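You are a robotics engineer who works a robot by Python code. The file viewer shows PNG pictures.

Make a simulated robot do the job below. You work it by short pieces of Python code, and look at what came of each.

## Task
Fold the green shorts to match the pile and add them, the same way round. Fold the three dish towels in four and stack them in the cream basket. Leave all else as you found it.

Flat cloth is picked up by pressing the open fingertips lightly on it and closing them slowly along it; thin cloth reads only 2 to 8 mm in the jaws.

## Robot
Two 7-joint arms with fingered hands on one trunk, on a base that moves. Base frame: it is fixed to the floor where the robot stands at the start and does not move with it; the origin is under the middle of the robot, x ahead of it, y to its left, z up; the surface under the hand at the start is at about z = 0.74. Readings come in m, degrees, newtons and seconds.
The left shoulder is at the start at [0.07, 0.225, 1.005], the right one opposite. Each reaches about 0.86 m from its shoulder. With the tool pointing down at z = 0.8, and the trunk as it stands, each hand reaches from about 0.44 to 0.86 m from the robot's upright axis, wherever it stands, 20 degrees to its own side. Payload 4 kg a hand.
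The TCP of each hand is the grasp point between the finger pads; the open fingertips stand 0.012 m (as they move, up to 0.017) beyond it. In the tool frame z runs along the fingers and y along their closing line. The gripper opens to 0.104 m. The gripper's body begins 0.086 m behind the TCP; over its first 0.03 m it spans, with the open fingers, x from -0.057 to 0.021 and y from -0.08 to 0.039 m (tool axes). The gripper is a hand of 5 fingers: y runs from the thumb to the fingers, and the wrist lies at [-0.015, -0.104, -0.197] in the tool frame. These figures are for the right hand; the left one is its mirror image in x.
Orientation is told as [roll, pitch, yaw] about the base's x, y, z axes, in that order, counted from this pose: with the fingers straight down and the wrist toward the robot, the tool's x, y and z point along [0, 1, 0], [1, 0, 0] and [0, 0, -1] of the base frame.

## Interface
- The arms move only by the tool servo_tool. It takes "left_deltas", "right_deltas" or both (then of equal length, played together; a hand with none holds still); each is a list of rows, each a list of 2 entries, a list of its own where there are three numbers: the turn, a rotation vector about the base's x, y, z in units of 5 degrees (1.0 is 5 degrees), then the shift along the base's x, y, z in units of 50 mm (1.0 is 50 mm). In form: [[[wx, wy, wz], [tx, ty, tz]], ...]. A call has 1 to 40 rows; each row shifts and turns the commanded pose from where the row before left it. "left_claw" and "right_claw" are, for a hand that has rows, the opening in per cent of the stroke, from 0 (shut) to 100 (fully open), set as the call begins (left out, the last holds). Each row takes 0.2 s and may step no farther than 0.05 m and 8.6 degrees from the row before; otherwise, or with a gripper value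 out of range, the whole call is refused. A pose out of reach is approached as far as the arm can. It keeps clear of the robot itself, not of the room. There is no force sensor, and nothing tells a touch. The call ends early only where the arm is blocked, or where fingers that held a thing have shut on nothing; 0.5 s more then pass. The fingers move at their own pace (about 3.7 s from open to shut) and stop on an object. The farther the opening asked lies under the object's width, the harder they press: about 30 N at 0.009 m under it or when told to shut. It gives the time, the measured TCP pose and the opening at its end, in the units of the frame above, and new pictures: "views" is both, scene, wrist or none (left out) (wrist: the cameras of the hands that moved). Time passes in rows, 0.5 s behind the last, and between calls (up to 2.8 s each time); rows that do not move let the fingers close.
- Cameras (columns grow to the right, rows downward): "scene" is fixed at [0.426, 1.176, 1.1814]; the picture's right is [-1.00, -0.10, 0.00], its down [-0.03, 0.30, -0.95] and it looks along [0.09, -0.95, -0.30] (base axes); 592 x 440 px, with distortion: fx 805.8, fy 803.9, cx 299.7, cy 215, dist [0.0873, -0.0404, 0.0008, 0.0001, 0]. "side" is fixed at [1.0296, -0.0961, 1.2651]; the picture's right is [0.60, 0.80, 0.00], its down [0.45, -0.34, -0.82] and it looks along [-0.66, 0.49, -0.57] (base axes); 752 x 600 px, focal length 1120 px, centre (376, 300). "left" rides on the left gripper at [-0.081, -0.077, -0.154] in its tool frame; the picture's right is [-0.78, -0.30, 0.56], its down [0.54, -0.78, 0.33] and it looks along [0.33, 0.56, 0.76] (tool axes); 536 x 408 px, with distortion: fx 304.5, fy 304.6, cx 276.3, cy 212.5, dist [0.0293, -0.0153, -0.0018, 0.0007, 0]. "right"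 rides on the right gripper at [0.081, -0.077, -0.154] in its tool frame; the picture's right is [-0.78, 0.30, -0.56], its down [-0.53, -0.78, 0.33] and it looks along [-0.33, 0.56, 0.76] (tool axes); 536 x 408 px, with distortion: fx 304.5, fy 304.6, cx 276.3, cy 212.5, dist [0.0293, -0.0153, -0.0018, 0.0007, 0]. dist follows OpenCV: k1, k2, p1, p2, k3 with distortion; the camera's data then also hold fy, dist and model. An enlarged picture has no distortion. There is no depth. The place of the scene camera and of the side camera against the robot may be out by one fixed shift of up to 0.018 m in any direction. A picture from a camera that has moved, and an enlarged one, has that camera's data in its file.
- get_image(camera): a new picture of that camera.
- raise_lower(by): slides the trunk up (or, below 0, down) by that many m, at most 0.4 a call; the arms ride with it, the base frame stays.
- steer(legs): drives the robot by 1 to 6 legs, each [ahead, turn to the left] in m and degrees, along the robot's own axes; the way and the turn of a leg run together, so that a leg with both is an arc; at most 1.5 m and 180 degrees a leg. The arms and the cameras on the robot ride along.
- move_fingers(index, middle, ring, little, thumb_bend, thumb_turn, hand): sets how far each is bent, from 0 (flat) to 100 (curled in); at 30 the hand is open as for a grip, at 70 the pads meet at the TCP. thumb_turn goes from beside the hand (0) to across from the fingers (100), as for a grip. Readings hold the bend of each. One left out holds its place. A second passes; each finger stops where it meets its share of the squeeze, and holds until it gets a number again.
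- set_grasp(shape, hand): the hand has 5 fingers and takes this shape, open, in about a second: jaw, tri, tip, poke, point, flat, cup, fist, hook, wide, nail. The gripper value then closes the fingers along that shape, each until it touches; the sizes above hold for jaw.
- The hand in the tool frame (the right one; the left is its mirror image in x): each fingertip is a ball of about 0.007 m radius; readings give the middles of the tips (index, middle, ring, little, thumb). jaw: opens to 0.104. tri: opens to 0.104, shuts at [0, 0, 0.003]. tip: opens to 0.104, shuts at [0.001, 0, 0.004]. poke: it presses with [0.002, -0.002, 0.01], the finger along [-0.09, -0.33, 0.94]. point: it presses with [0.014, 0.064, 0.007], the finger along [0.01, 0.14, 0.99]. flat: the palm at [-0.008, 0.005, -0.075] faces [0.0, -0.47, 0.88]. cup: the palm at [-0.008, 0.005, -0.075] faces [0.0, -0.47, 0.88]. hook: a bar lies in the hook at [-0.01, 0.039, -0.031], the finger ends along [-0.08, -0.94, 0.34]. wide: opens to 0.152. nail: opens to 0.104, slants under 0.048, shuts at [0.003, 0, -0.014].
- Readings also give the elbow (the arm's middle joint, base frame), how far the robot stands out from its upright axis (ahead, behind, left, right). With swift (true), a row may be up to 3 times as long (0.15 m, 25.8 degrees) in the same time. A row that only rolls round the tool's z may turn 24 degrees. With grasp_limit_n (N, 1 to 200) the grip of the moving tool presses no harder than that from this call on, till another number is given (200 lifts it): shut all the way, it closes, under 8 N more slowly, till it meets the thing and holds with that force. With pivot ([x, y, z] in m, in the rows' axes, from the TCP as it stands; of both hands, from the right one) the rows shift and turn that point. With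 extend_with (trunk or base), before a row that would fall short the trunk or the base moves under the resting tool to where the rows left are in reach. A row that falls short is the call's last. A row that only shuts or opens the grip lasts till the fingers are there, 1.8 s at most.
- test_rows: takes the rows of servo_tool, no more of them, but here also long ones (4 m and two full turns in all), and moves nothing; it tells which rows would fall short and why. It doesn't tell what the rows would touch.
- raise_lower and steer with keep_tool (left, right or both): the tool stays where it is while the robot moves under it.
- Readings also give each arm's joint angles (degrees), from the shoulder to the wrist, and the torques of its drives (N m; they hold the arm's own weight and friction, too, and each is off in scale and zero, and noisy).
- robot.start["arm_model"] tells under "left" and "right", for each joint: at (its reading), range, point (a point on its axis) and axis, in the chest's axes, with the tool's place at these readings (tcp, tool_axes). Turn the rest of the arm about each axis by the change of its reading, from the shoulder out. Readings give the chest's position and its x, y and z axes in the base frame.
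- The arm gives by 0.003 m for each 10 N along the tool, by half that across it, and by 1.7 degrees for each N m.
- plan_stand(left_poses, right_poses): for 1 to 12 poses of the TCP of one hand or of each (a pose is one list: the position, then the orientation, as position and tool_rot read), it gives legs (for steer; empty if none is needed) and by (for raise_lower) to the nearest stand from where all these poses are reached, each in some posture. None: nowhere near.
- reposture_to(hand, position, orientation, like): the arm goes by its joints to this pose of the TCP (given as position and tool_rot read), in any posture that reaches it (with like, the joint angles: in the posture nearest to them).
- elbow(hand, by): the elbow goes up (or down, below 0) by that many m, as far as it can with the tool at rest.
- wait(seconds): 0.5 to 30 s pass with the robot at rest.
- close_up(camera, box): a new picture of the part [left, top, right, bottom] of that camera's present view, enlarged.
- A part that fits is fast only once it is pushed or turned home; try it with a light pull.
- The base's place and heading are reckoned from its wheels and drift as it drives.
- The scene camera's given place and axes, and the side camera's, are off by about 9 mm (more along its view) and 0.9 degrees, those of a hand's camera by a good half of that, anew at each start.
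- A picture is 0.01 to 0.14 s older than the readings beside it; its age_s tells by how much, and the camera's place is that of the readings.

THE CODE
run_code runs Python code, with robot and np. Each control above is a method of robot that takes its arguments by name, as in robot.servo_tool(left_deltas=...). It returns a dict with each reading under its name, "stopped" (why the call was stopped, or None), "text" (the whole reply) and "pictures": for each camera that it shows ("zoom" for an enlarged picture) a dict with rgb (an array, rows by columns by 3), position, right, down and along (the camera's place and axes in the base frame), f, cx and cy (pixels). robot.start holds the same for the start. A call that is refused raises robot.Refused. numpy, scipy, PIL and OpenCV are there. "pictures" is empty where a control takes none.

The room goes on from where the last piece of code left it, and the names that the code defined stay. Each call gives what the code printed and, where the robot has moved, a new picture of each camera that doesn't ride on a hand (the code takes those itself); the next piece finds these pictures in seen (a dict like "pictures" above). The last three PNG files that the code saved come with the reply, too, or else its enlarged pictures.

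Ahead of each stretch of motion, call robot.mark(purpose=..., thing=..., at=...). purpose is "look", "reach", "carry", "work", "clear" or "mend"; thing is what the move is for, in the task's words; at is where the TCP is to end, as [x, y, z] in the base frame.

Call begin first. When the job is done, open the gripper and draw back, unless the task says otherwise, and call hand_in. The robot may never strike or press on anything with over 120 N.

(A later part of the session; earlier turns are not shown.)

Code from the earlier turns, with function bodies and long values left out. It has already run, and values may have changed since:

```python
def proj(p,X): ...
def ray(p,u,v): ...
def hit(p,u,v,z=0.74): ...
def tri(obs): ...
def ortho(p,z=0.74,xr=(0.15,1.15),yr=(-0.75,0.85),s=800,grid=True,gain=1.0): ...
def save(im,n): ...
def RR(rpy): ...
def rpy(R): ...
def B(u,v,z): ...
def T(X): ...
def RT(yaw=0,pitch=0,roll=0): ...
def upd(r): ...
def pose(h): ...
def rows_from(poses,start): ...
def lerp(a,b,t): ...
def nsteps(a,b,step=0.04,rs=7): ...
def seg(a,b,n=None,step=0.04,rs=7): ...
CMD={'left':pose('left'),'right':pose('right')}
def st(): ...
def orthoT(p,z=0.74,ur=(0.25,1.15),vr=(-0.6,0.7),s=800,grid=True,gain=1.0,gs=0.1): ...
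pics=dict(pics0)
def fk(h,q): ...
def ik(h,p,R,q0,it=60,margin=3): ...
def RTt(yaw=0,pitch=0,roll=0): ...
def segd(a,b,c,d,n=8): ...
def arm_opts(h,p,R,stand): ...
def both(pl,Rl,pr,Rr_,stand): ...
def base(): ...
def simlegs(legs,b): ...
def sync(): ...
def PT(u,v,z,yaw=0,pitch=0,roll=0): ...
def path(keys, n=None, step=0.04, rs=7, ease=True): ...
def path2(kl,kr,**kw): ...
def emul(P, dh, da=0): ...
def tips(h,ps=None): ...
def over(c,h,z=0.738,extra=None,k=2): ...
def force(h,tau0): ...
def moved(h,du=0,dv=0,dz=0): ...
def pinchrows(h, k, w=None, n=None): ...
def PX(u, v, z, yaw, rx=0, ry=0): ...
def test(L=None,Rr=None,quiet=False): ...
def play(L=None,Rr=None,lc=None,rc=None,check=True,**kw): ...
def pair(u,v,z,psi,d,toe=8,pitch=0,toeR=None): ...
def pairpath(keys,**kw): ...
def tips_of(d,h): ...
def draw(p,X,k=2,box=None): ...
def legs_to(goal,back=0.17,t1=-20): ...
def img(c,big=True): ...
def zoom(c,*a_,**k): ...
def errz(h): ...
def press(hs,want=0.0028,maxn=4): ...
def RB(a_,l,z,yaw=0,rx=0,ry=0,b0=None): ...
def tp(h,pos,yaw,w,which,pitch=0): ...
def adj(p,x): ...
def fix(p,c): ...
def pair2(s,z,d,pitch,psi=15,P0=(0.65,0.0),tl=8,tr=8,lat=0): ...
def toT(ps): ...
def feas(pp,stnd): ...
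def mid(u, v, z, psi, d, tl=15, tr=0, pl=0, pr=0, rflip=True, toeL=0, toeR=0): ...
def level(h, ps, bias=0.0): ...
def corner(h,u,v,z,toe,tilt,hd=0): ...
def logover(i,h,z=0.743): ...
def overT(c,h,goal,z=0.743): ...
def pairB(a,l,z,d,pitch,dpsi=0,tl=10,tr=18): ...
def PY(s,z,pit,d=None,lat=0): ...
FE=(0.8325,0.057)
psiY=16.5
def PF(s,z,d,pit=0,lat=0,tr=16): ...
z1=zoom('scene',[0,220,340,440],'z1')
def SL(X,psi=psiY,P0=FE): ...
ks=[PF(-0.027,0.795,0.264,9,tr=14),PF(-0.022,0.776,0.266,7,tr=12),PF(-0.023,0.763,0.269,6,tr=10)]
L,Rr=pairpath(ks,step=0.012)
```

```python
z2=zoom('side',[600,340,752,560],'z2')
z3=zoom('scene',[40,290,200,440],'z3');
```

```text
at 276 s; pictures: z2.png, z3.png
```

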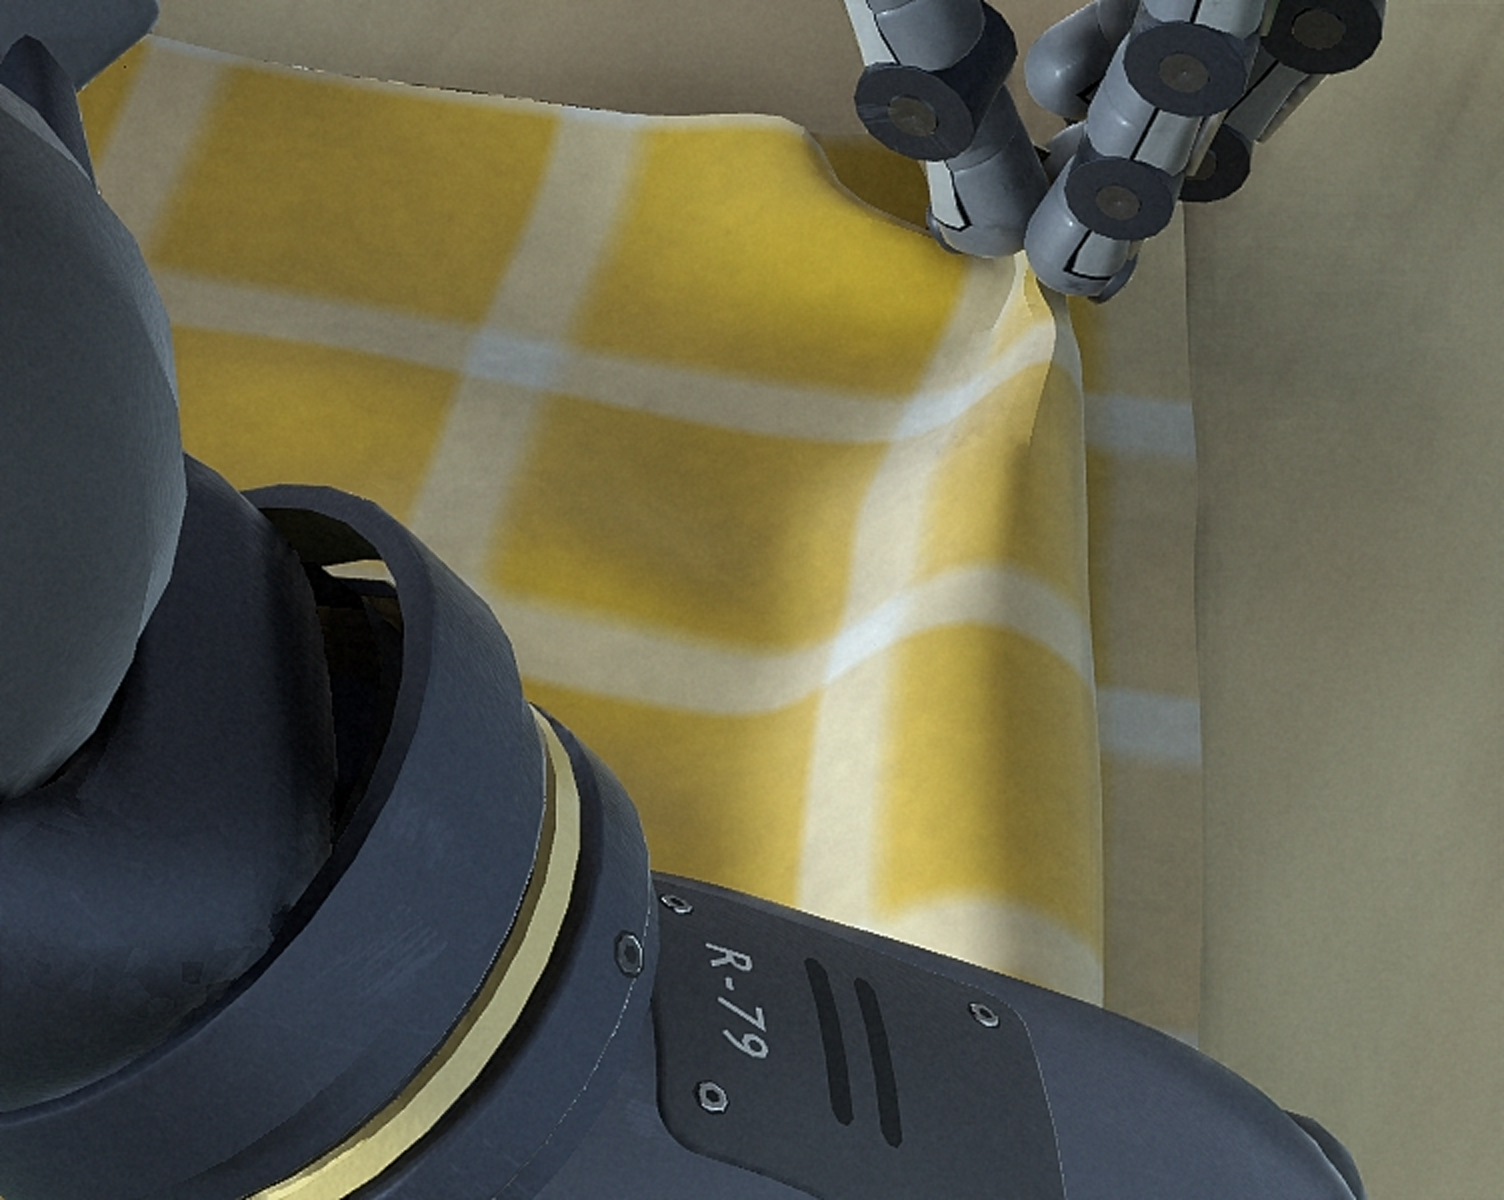

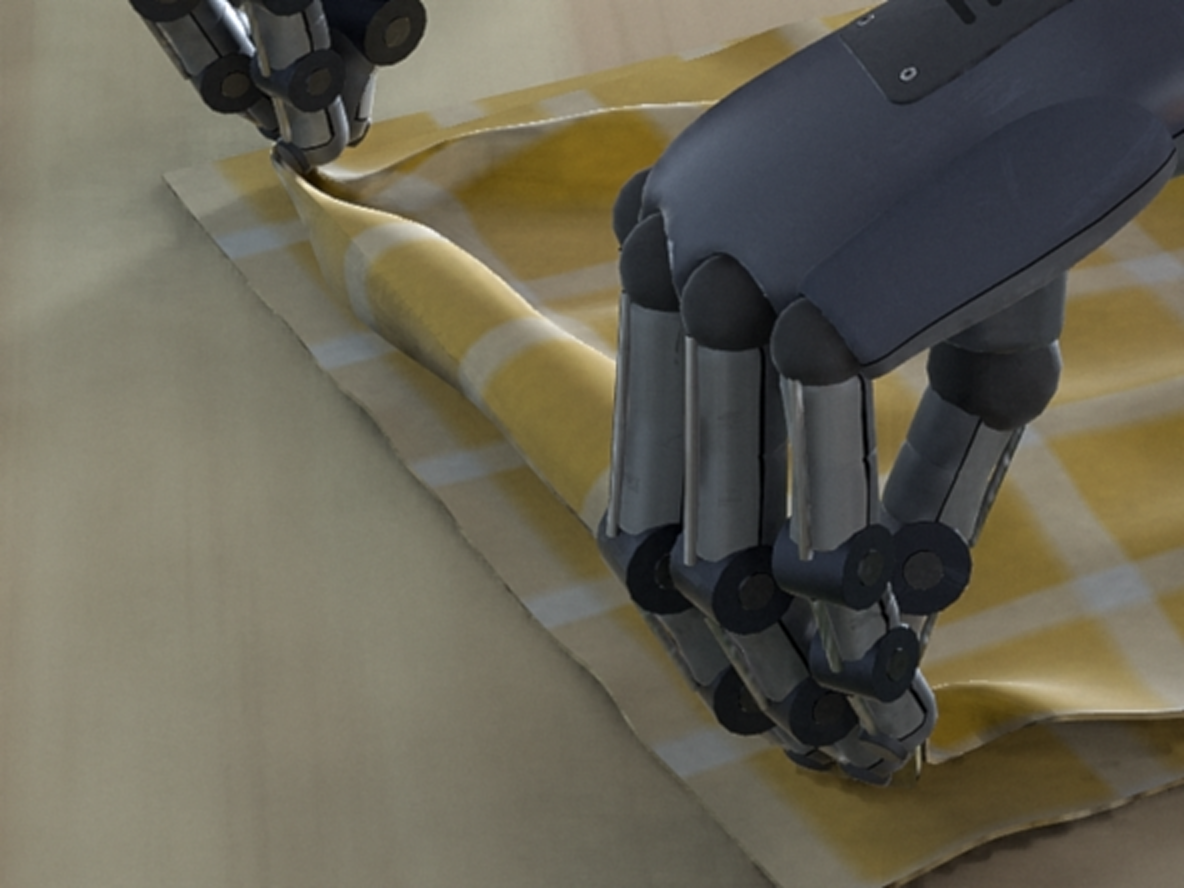

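```python
robot.mark(purpose="mend",thing="yellow dish towel",at=[float(x) for x in PF(-0.023,0.767,0.27)[0][0]])
ks=[PF(-0.02,0.782,0.269,12,tr=10),PF(-0.010,0.792,0.269,18,tr=10),PF(-0.013,0.778,0.269,18,tr=10),PF(-0.023,0.768,0.269,14,tr=10)]
L,Rr=pairpath(ks,step=0.009,rs=4);play(L,Rr)
z2=zoom('side',[600,340,752,560],'z2')
z3=zoom('scene',[40,290,200,440],'z3');img('right');
```

```text
left T [0.7726 0.1798 0.7681] rpy [  2.2 -14.    8.1] w 0.0 err [0.4 0.4 0.1] q [55.3, 31.5, -86.6, 78.1, 7.3, -55.7, 86.2] elb [0.43 0.38 1.05]
right T [ 0.8493 -0.0793  0.7682] rpy [ -2.6 -14.   26.8] w 0.0 err [ 0.6 -0.9  0.2] q [67.7, 13.0, -104.7, 43.3, 54.0, -12.2, 36.2] elb [ 0.48 -0.28  1.09]
t 277.7 chest [0.115 0.002 1.215]
at 278 s; pictures: scene, side, z2.png, z3.png, right.png
```

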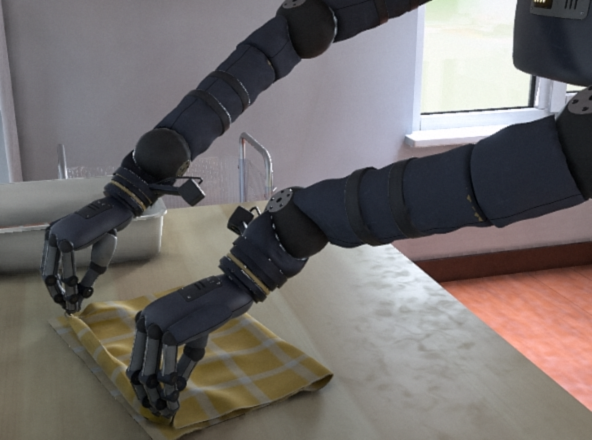

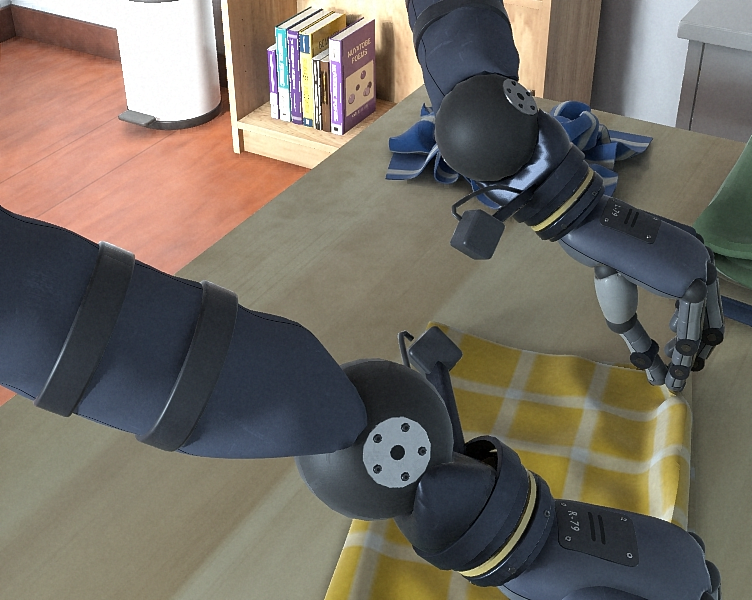

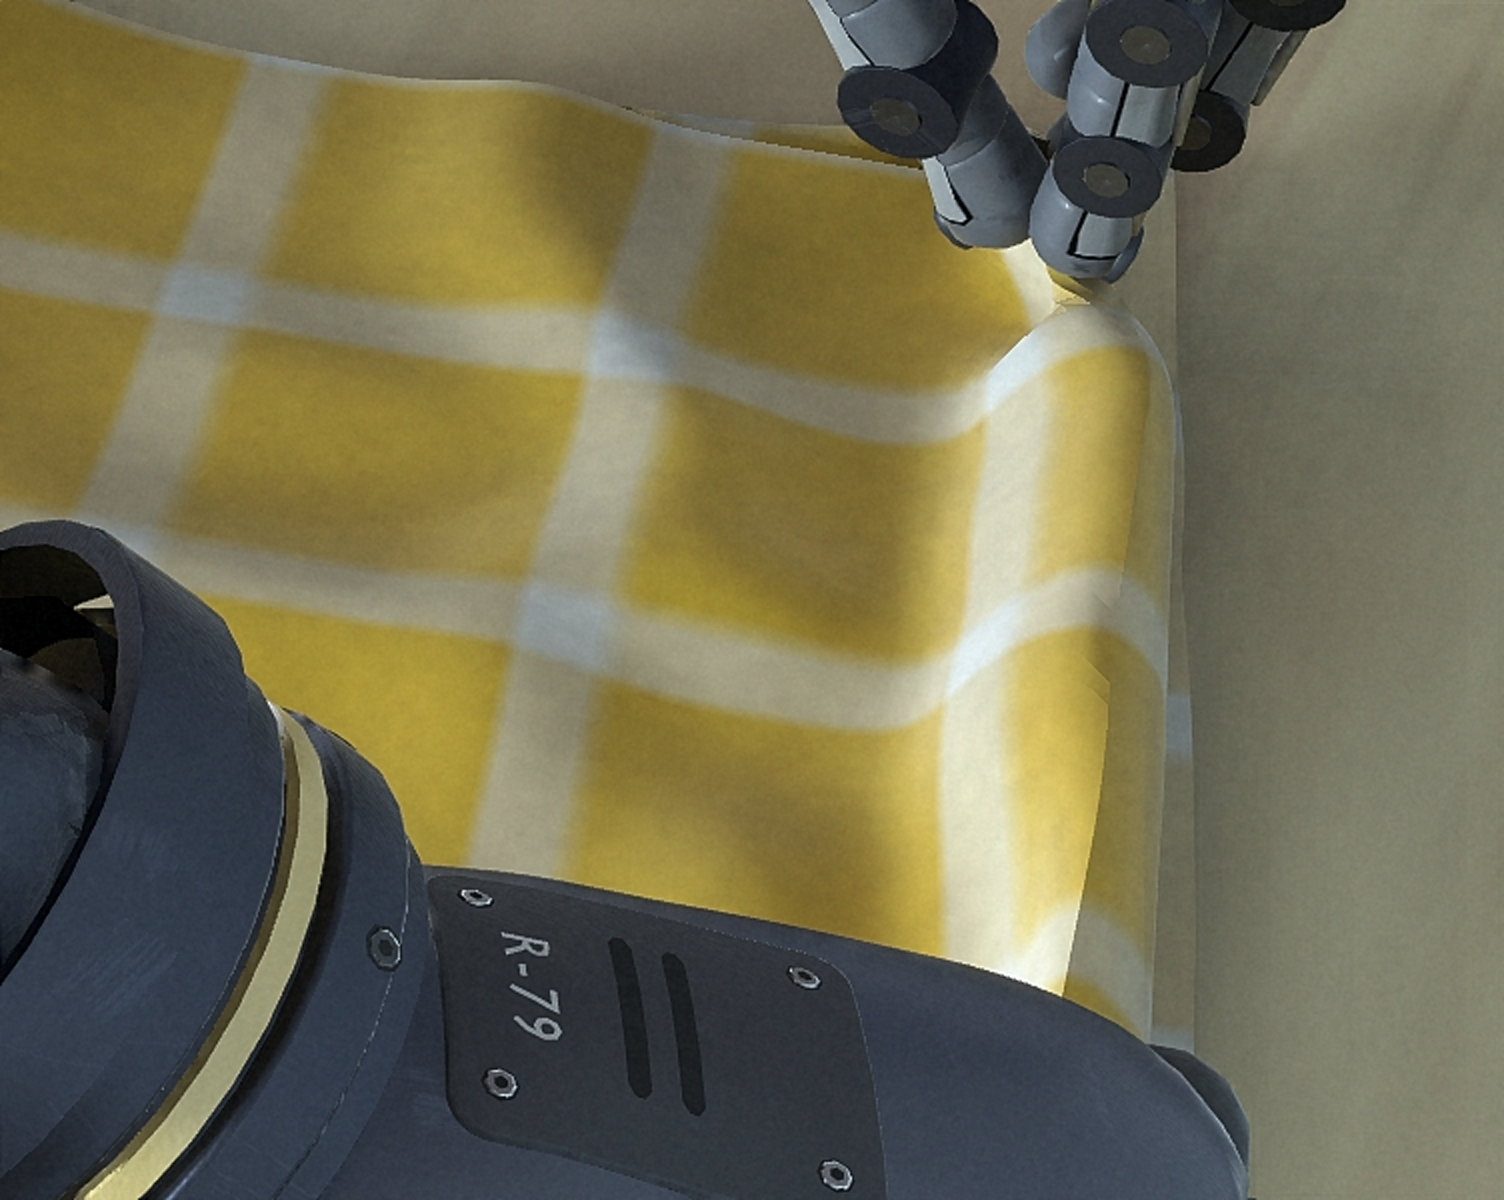

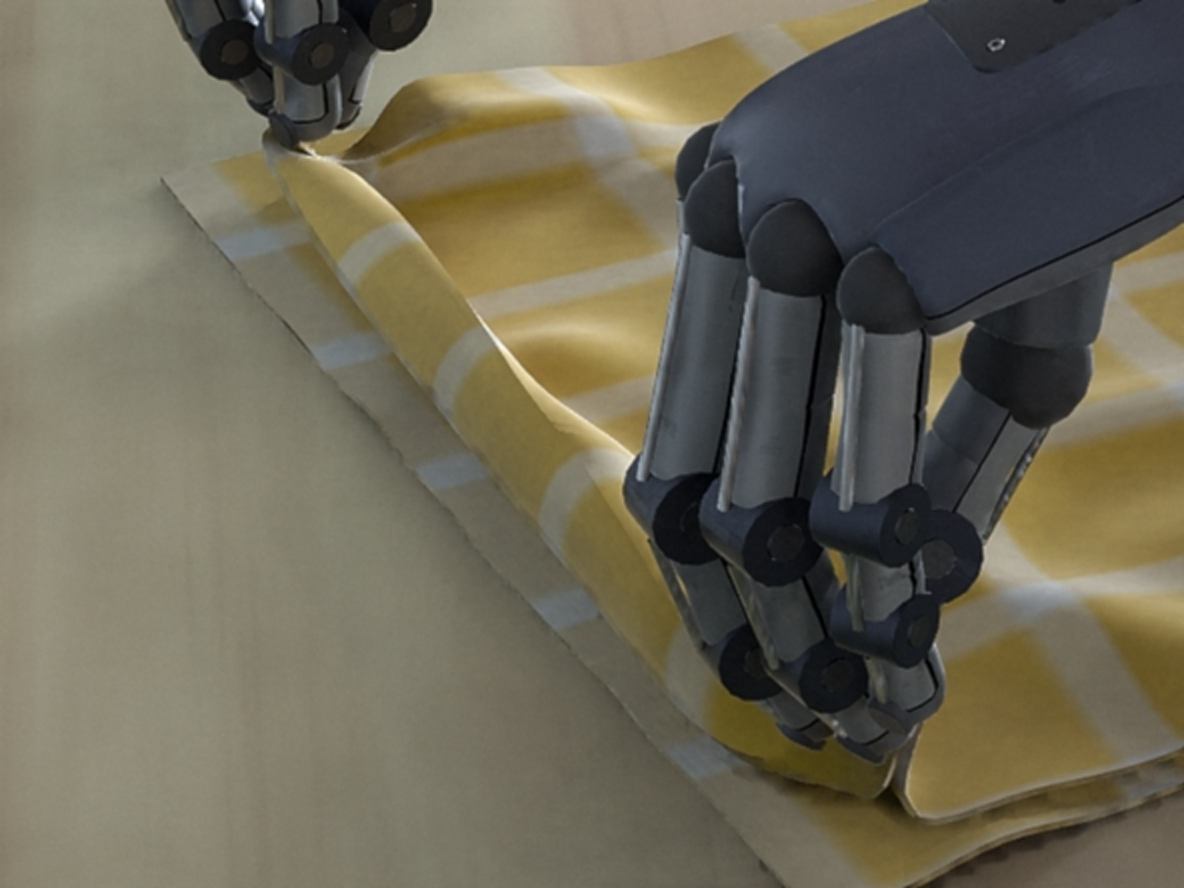

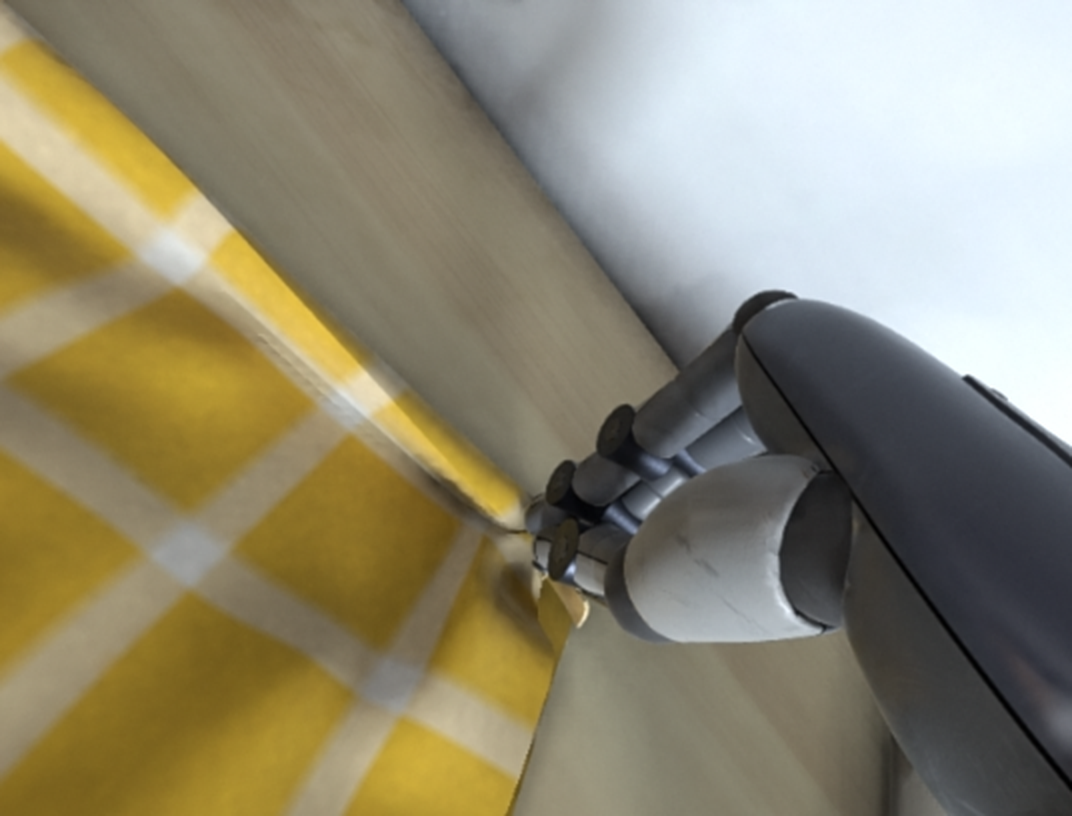

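```python
robot.mark(purpose="clear",thing="yellow dish towel",at=[float(x) for x in PF(-0.04,0.80,0.28)[0][0]])
k=PF(-0.028,0.767,0.269,10,tr=10)
L=seg(CMD['left'],k[0],n=3)+[k[0]]*4;Rr=seg(CMD['right'],k[1],n=3)+[k[1]]*4
play(L,Rr,lc=40,rc=40)
L,Rr=pairpath([PF(-0.036,0.80,0.275,6,tr=10)],step=0.015);play(L,Rr)
z2=zoom('side',[400,280,752,600],'z2')
z3=zoom('scene',[0,220,340,440],'z3');img('right');
```

```text
left T [0.7676 0.1784 0.7672] rpy [  1.6 -10.2   8.2] w 0.0421 err [0.2 0.4 0.2] q [57.3, 31.9, -87.9, 78.2, 13.8, -55.3, 83.8] elb [0.43 0.38 1.06]
right T [ 0.8446 -0.0801  0.7672] rpy [-1.9 -9.9 26.6] w 0.0394 err [ 0.8 -0.2  0.2] q [70.7, 11.5, -110.7, 42.1, 71.5, -14.1, 25.5] elb [ 0.49 -0.27  1.1 ]
t 279.3 chest [0.115 0.002 1.214]
left T [0.7586 0.1794 0.8   ] rpy [ 1.  -6.   8.3] w 0.0421 err [-0.3  0.8  0. ] q [60.5, 34.6, -86.2, 83.4, 22.9, -59.3, 78.1] elb [0.44 0.39 1.08]
right T [ 0.8371 -0.0855  0.8006] rpy [-0.9 -6.2 26.4] w 0.0394 err [ 0.  -0.5  0.6] q [75.2, 15.1, -109.6, 49.4, 75.3, -21.2, 23.5] elb [ 0.49 -0.29  1.12]
t 280.4 chest [0.115 0.002 1.214]
at 280 s; pictures: scene, side, z2.png, z3.png, right.png
```

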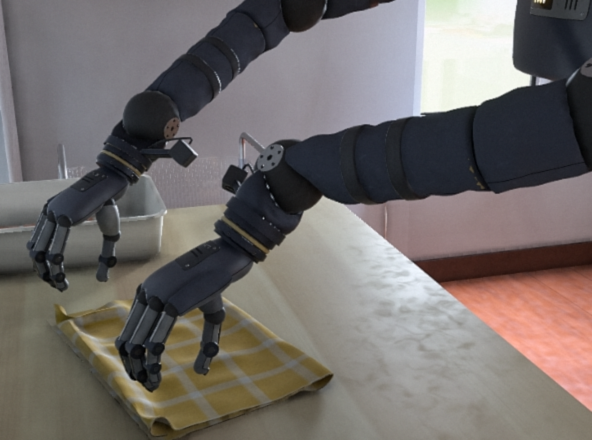

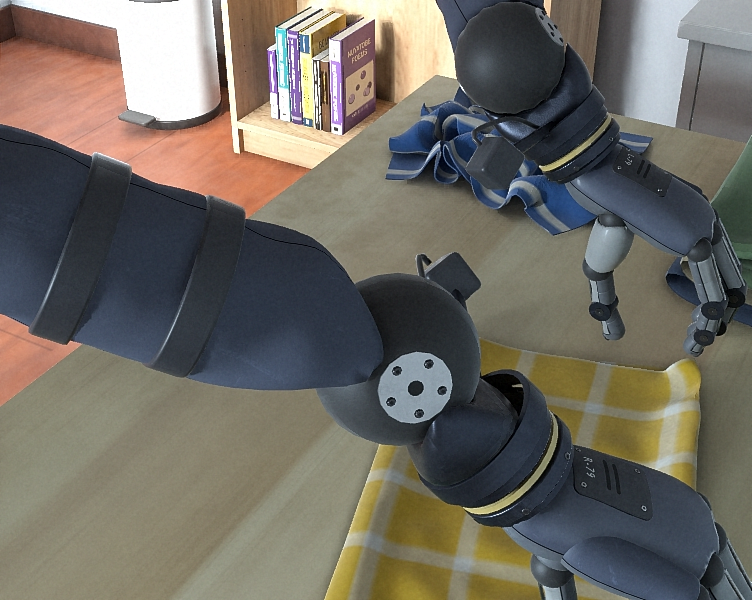

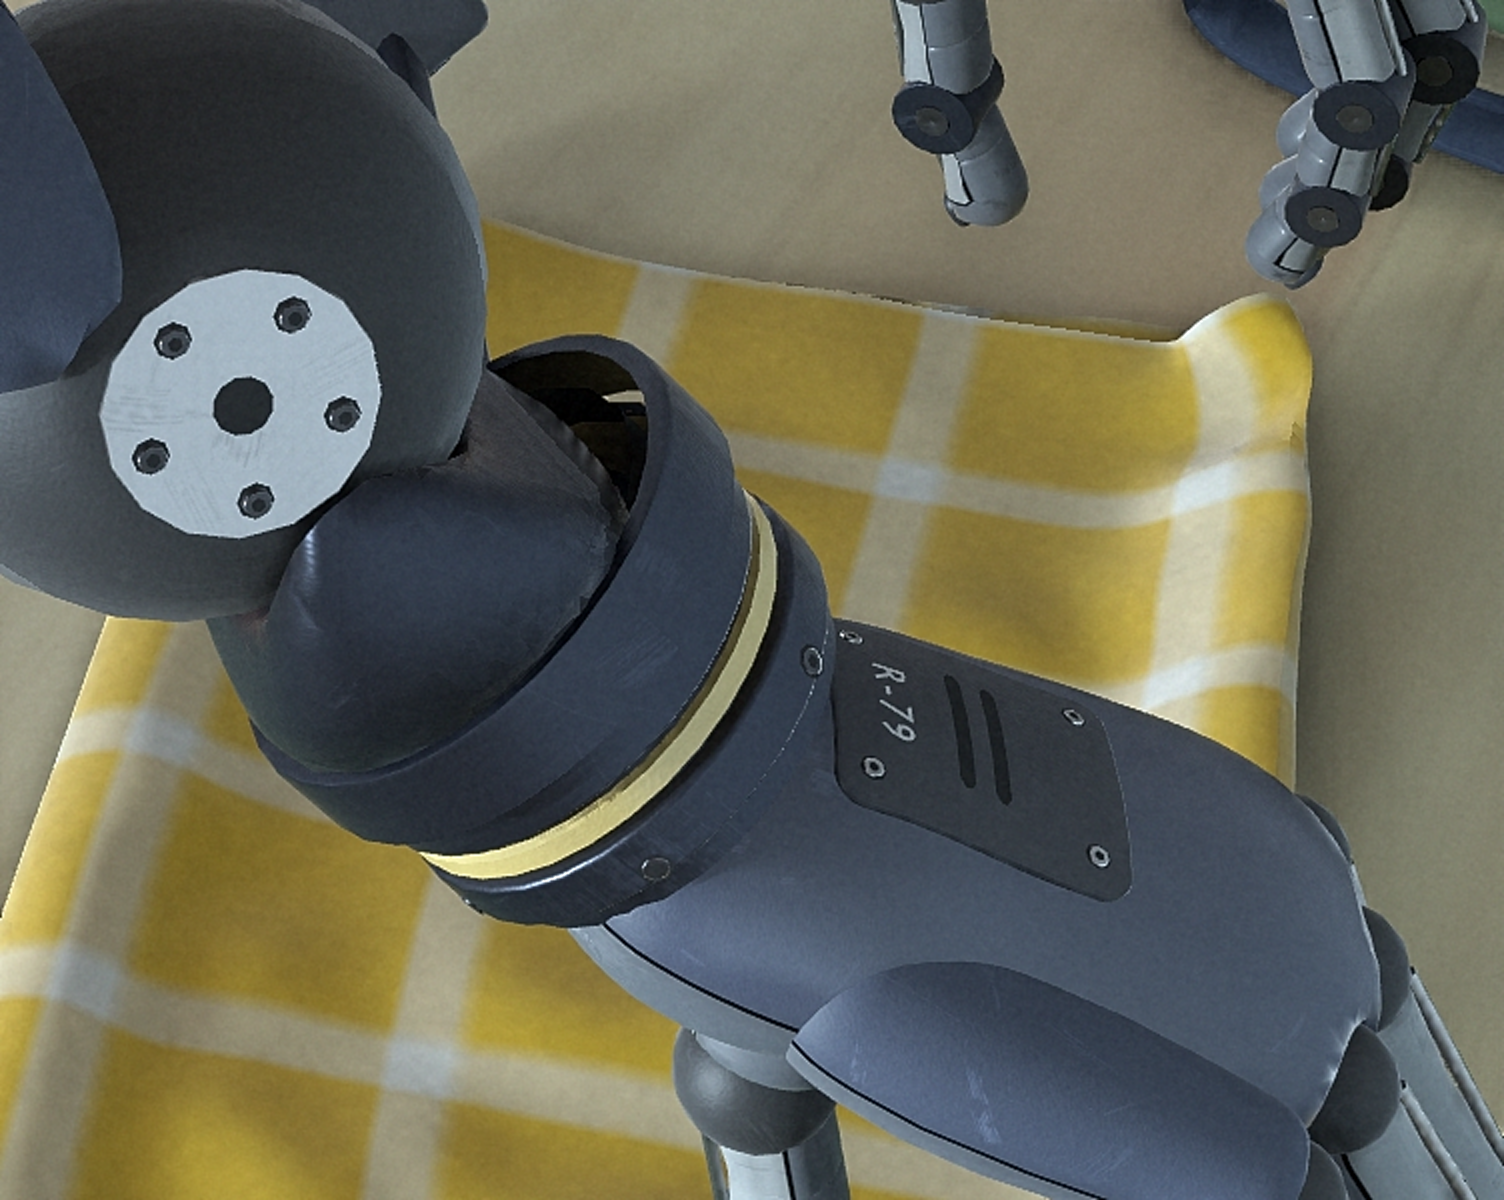

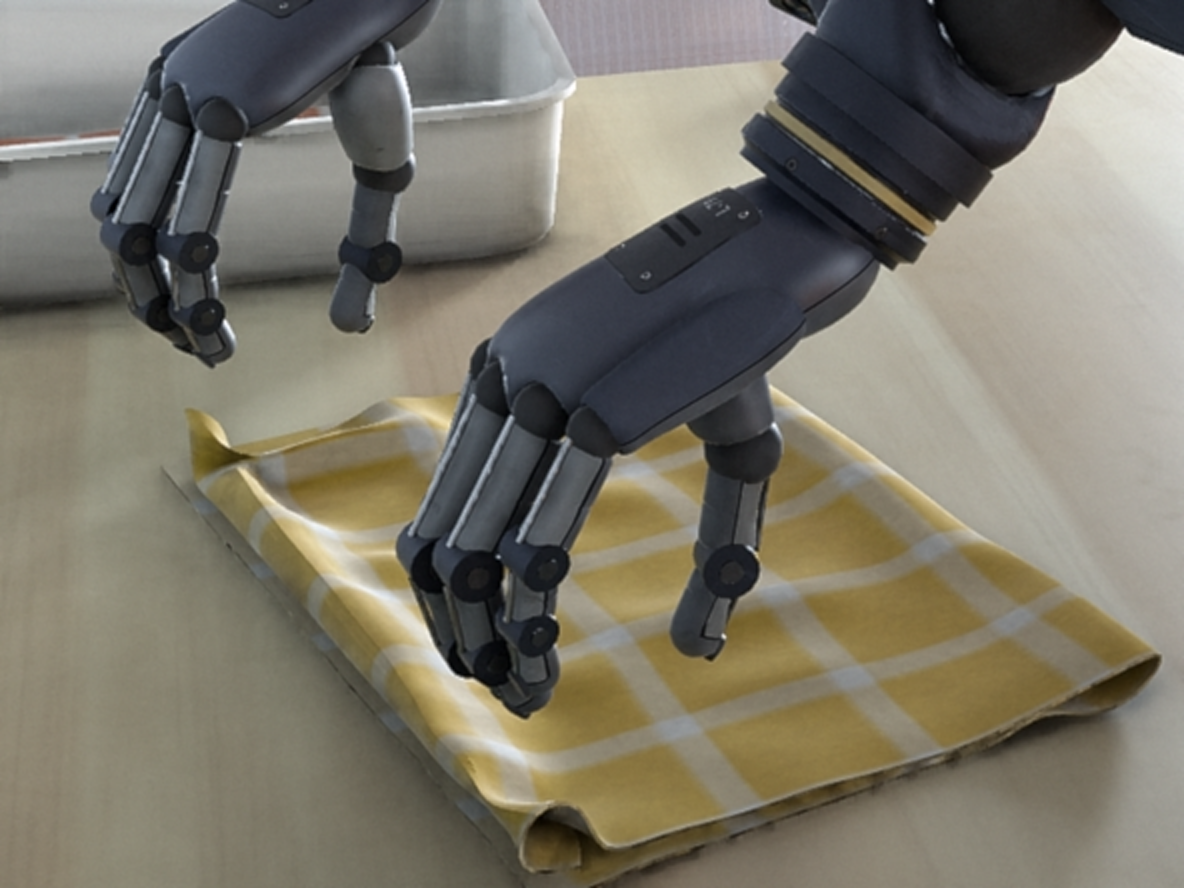

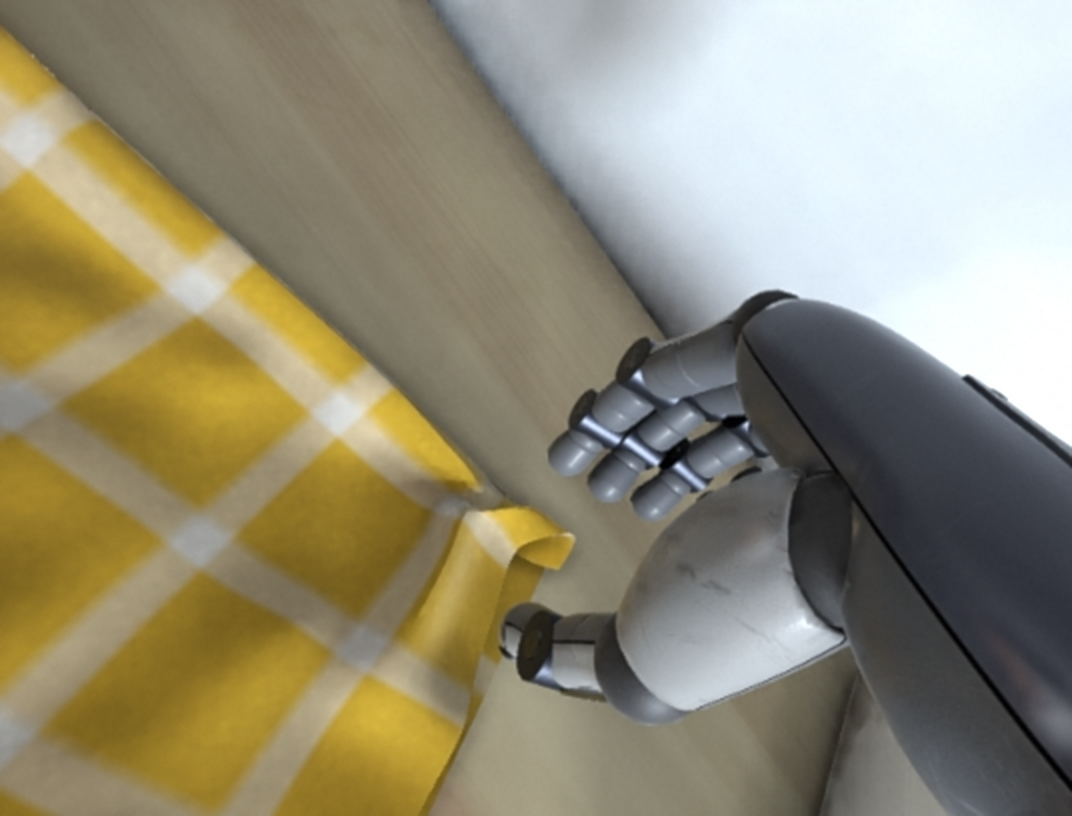

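```python
print('2nd stripe',[SL(hit(z2,a,b,0.745)) for a,b in[(908,482)]],[SL(hit(z3,a,b,0.745)) for a,b in[(690,722),(615,637)]],[SL(hit(pics['right'],a/2,b/2,0.745)) for a,b in[(358,648),(200,540),(20,405)]])
print('fold',[SL(hit(z3,a,b,0.75)) for a,b in[(1160,662)]])
for nm,obs in [('s5 x',[(z2,1207,487),(z3,500,768)]),('s2 x',[(z3,315,528),(pics['right'],340/2,412/2)]),('s3 x',[(z3,370,590),(pics['right'],196/2,288/2)])]:
    X,e=tri(obs);print(nm,SL(X),e)
img('left')
ims=[orthoT(pics[c],0.745,(0.55,0.95),(-0.2,0.28),1400) for c in('left','right')]
save(np.hstack(ims),'oy')
```

```text
2nd stripe [array([-0.0749,  0.109 ,  0.745 ])] [array([-0.0771,  0.1102,  0.745 ]), array([-0.0803,  0.0491,  0.745 ])] [array([-0.0806, -0.1153,  0.745 ]), array([-0.0818, -0.0591,  0.745 ]), array([-0.0804, -0.0022,  0.745 ])]
fold [array([-0.2131,  0.166 ,  0.75  ])]
s5 x [-0.0169  0.1127  0.7512] [0.0023, 0.0023]
s2 x [-0.0221 -0.063   0.7521] [0.0018, 0.0018]
s3 x [-0.0212 -0.0049  0.7544] [0.0025, 0.0025]
at 280 s; pictures: left.png, oy.png
```

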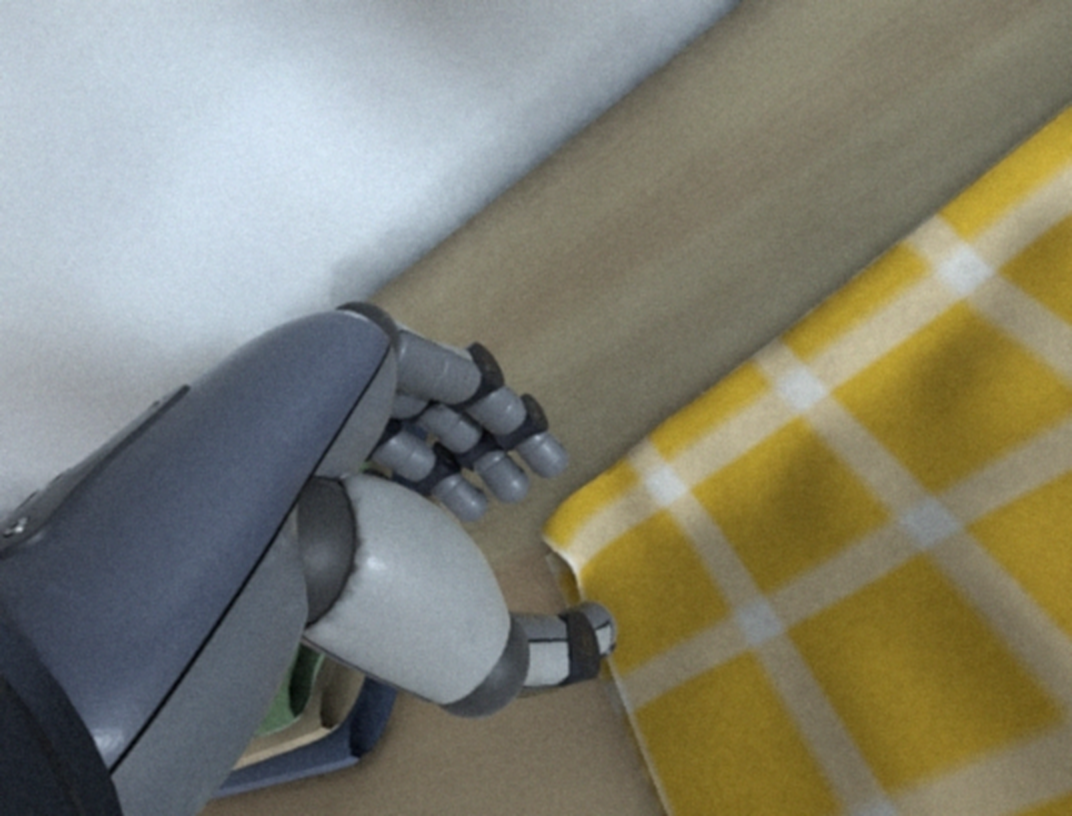

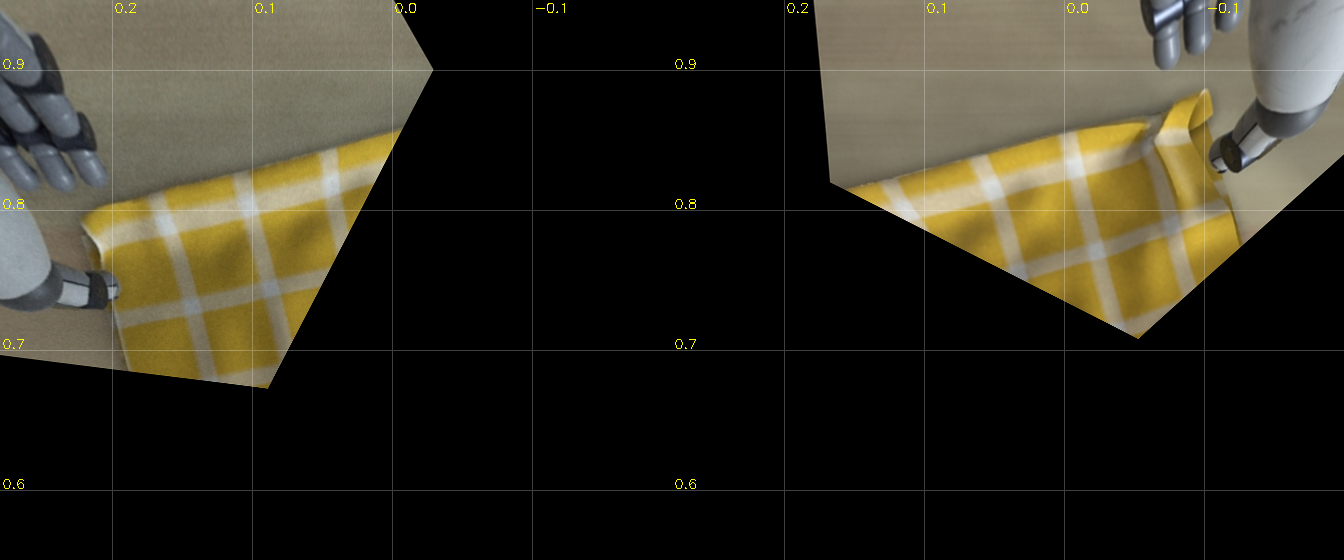

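```python
robot.mark(purpose="mend",thing="yellow dish towel",at=[float(x) for x in PF(-0.013,0.757,0.278)[0][0]])
r=upd(robot.steer(legs=[[0.027,0]]));print(r['stopped']);sync();st();print(base())
k=PF(-0.013,0.757,0.274,0,lat=0.006,tr=8);k0=PF(-0.013,0.775,0.274,1,lat=0.006,tr=8)
L,Rr=pairpath([k0,k],step=0.011)
play(L,Rr,lc=32,rc=32)
z2=zoom('side',[600,320,752,460],'z2');img('left');img('right');
```

```text
None
left T [0.7857 0.1787 0.7999] rpy [ 1.  -6.   8.3] w 0.0421 err [0. 0. 0.] q [60.5, 34.6, -86.2, 83.3, 22.9, -59.2, 78.0] elb [0.46 0.39 1.08]
right T [ 0.864  -0.0865  0.8004] rpy [-1.  -5.7 26.4] w 0.0394 err [0. 0. 0.] q [75.2, 14.8, -109.5, 48.9, 76.3, -21.8, 22.5] elb [ 0.52 -0.29  1.12]
t 281.8 chest [0.141 0.002 1.214]
(np.float64(0.14161114812538533), np.float64(0.0021731835196726495), -0.8000000000000007)
left T [0.7797 0.1903 0.7566] rpy [-0.2  0.2  8.6] w 0.0348 err [ 0.3 -0.1 -0.4] q [58.1, 33.2, -85.9, 75.7, 29.4, -53.8, 73.0] elb [0.46 0.39 1.06]
right T [ 0.857  -0.0724  0.7566] rpy [ 0.2 -0.2 24.5] w 0.0305 err [-0.2 -0.1 -0.4] q [69.0, 6.7, -104.4, 33.9, 86.2, -26.4, 8.5] elb [ 0.51 -0.25  1.09]
t 283.4 chest [0.142 0.002 1.214]
at 283 s; pictures: scene, side, z2.png, left.png, right.png
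```

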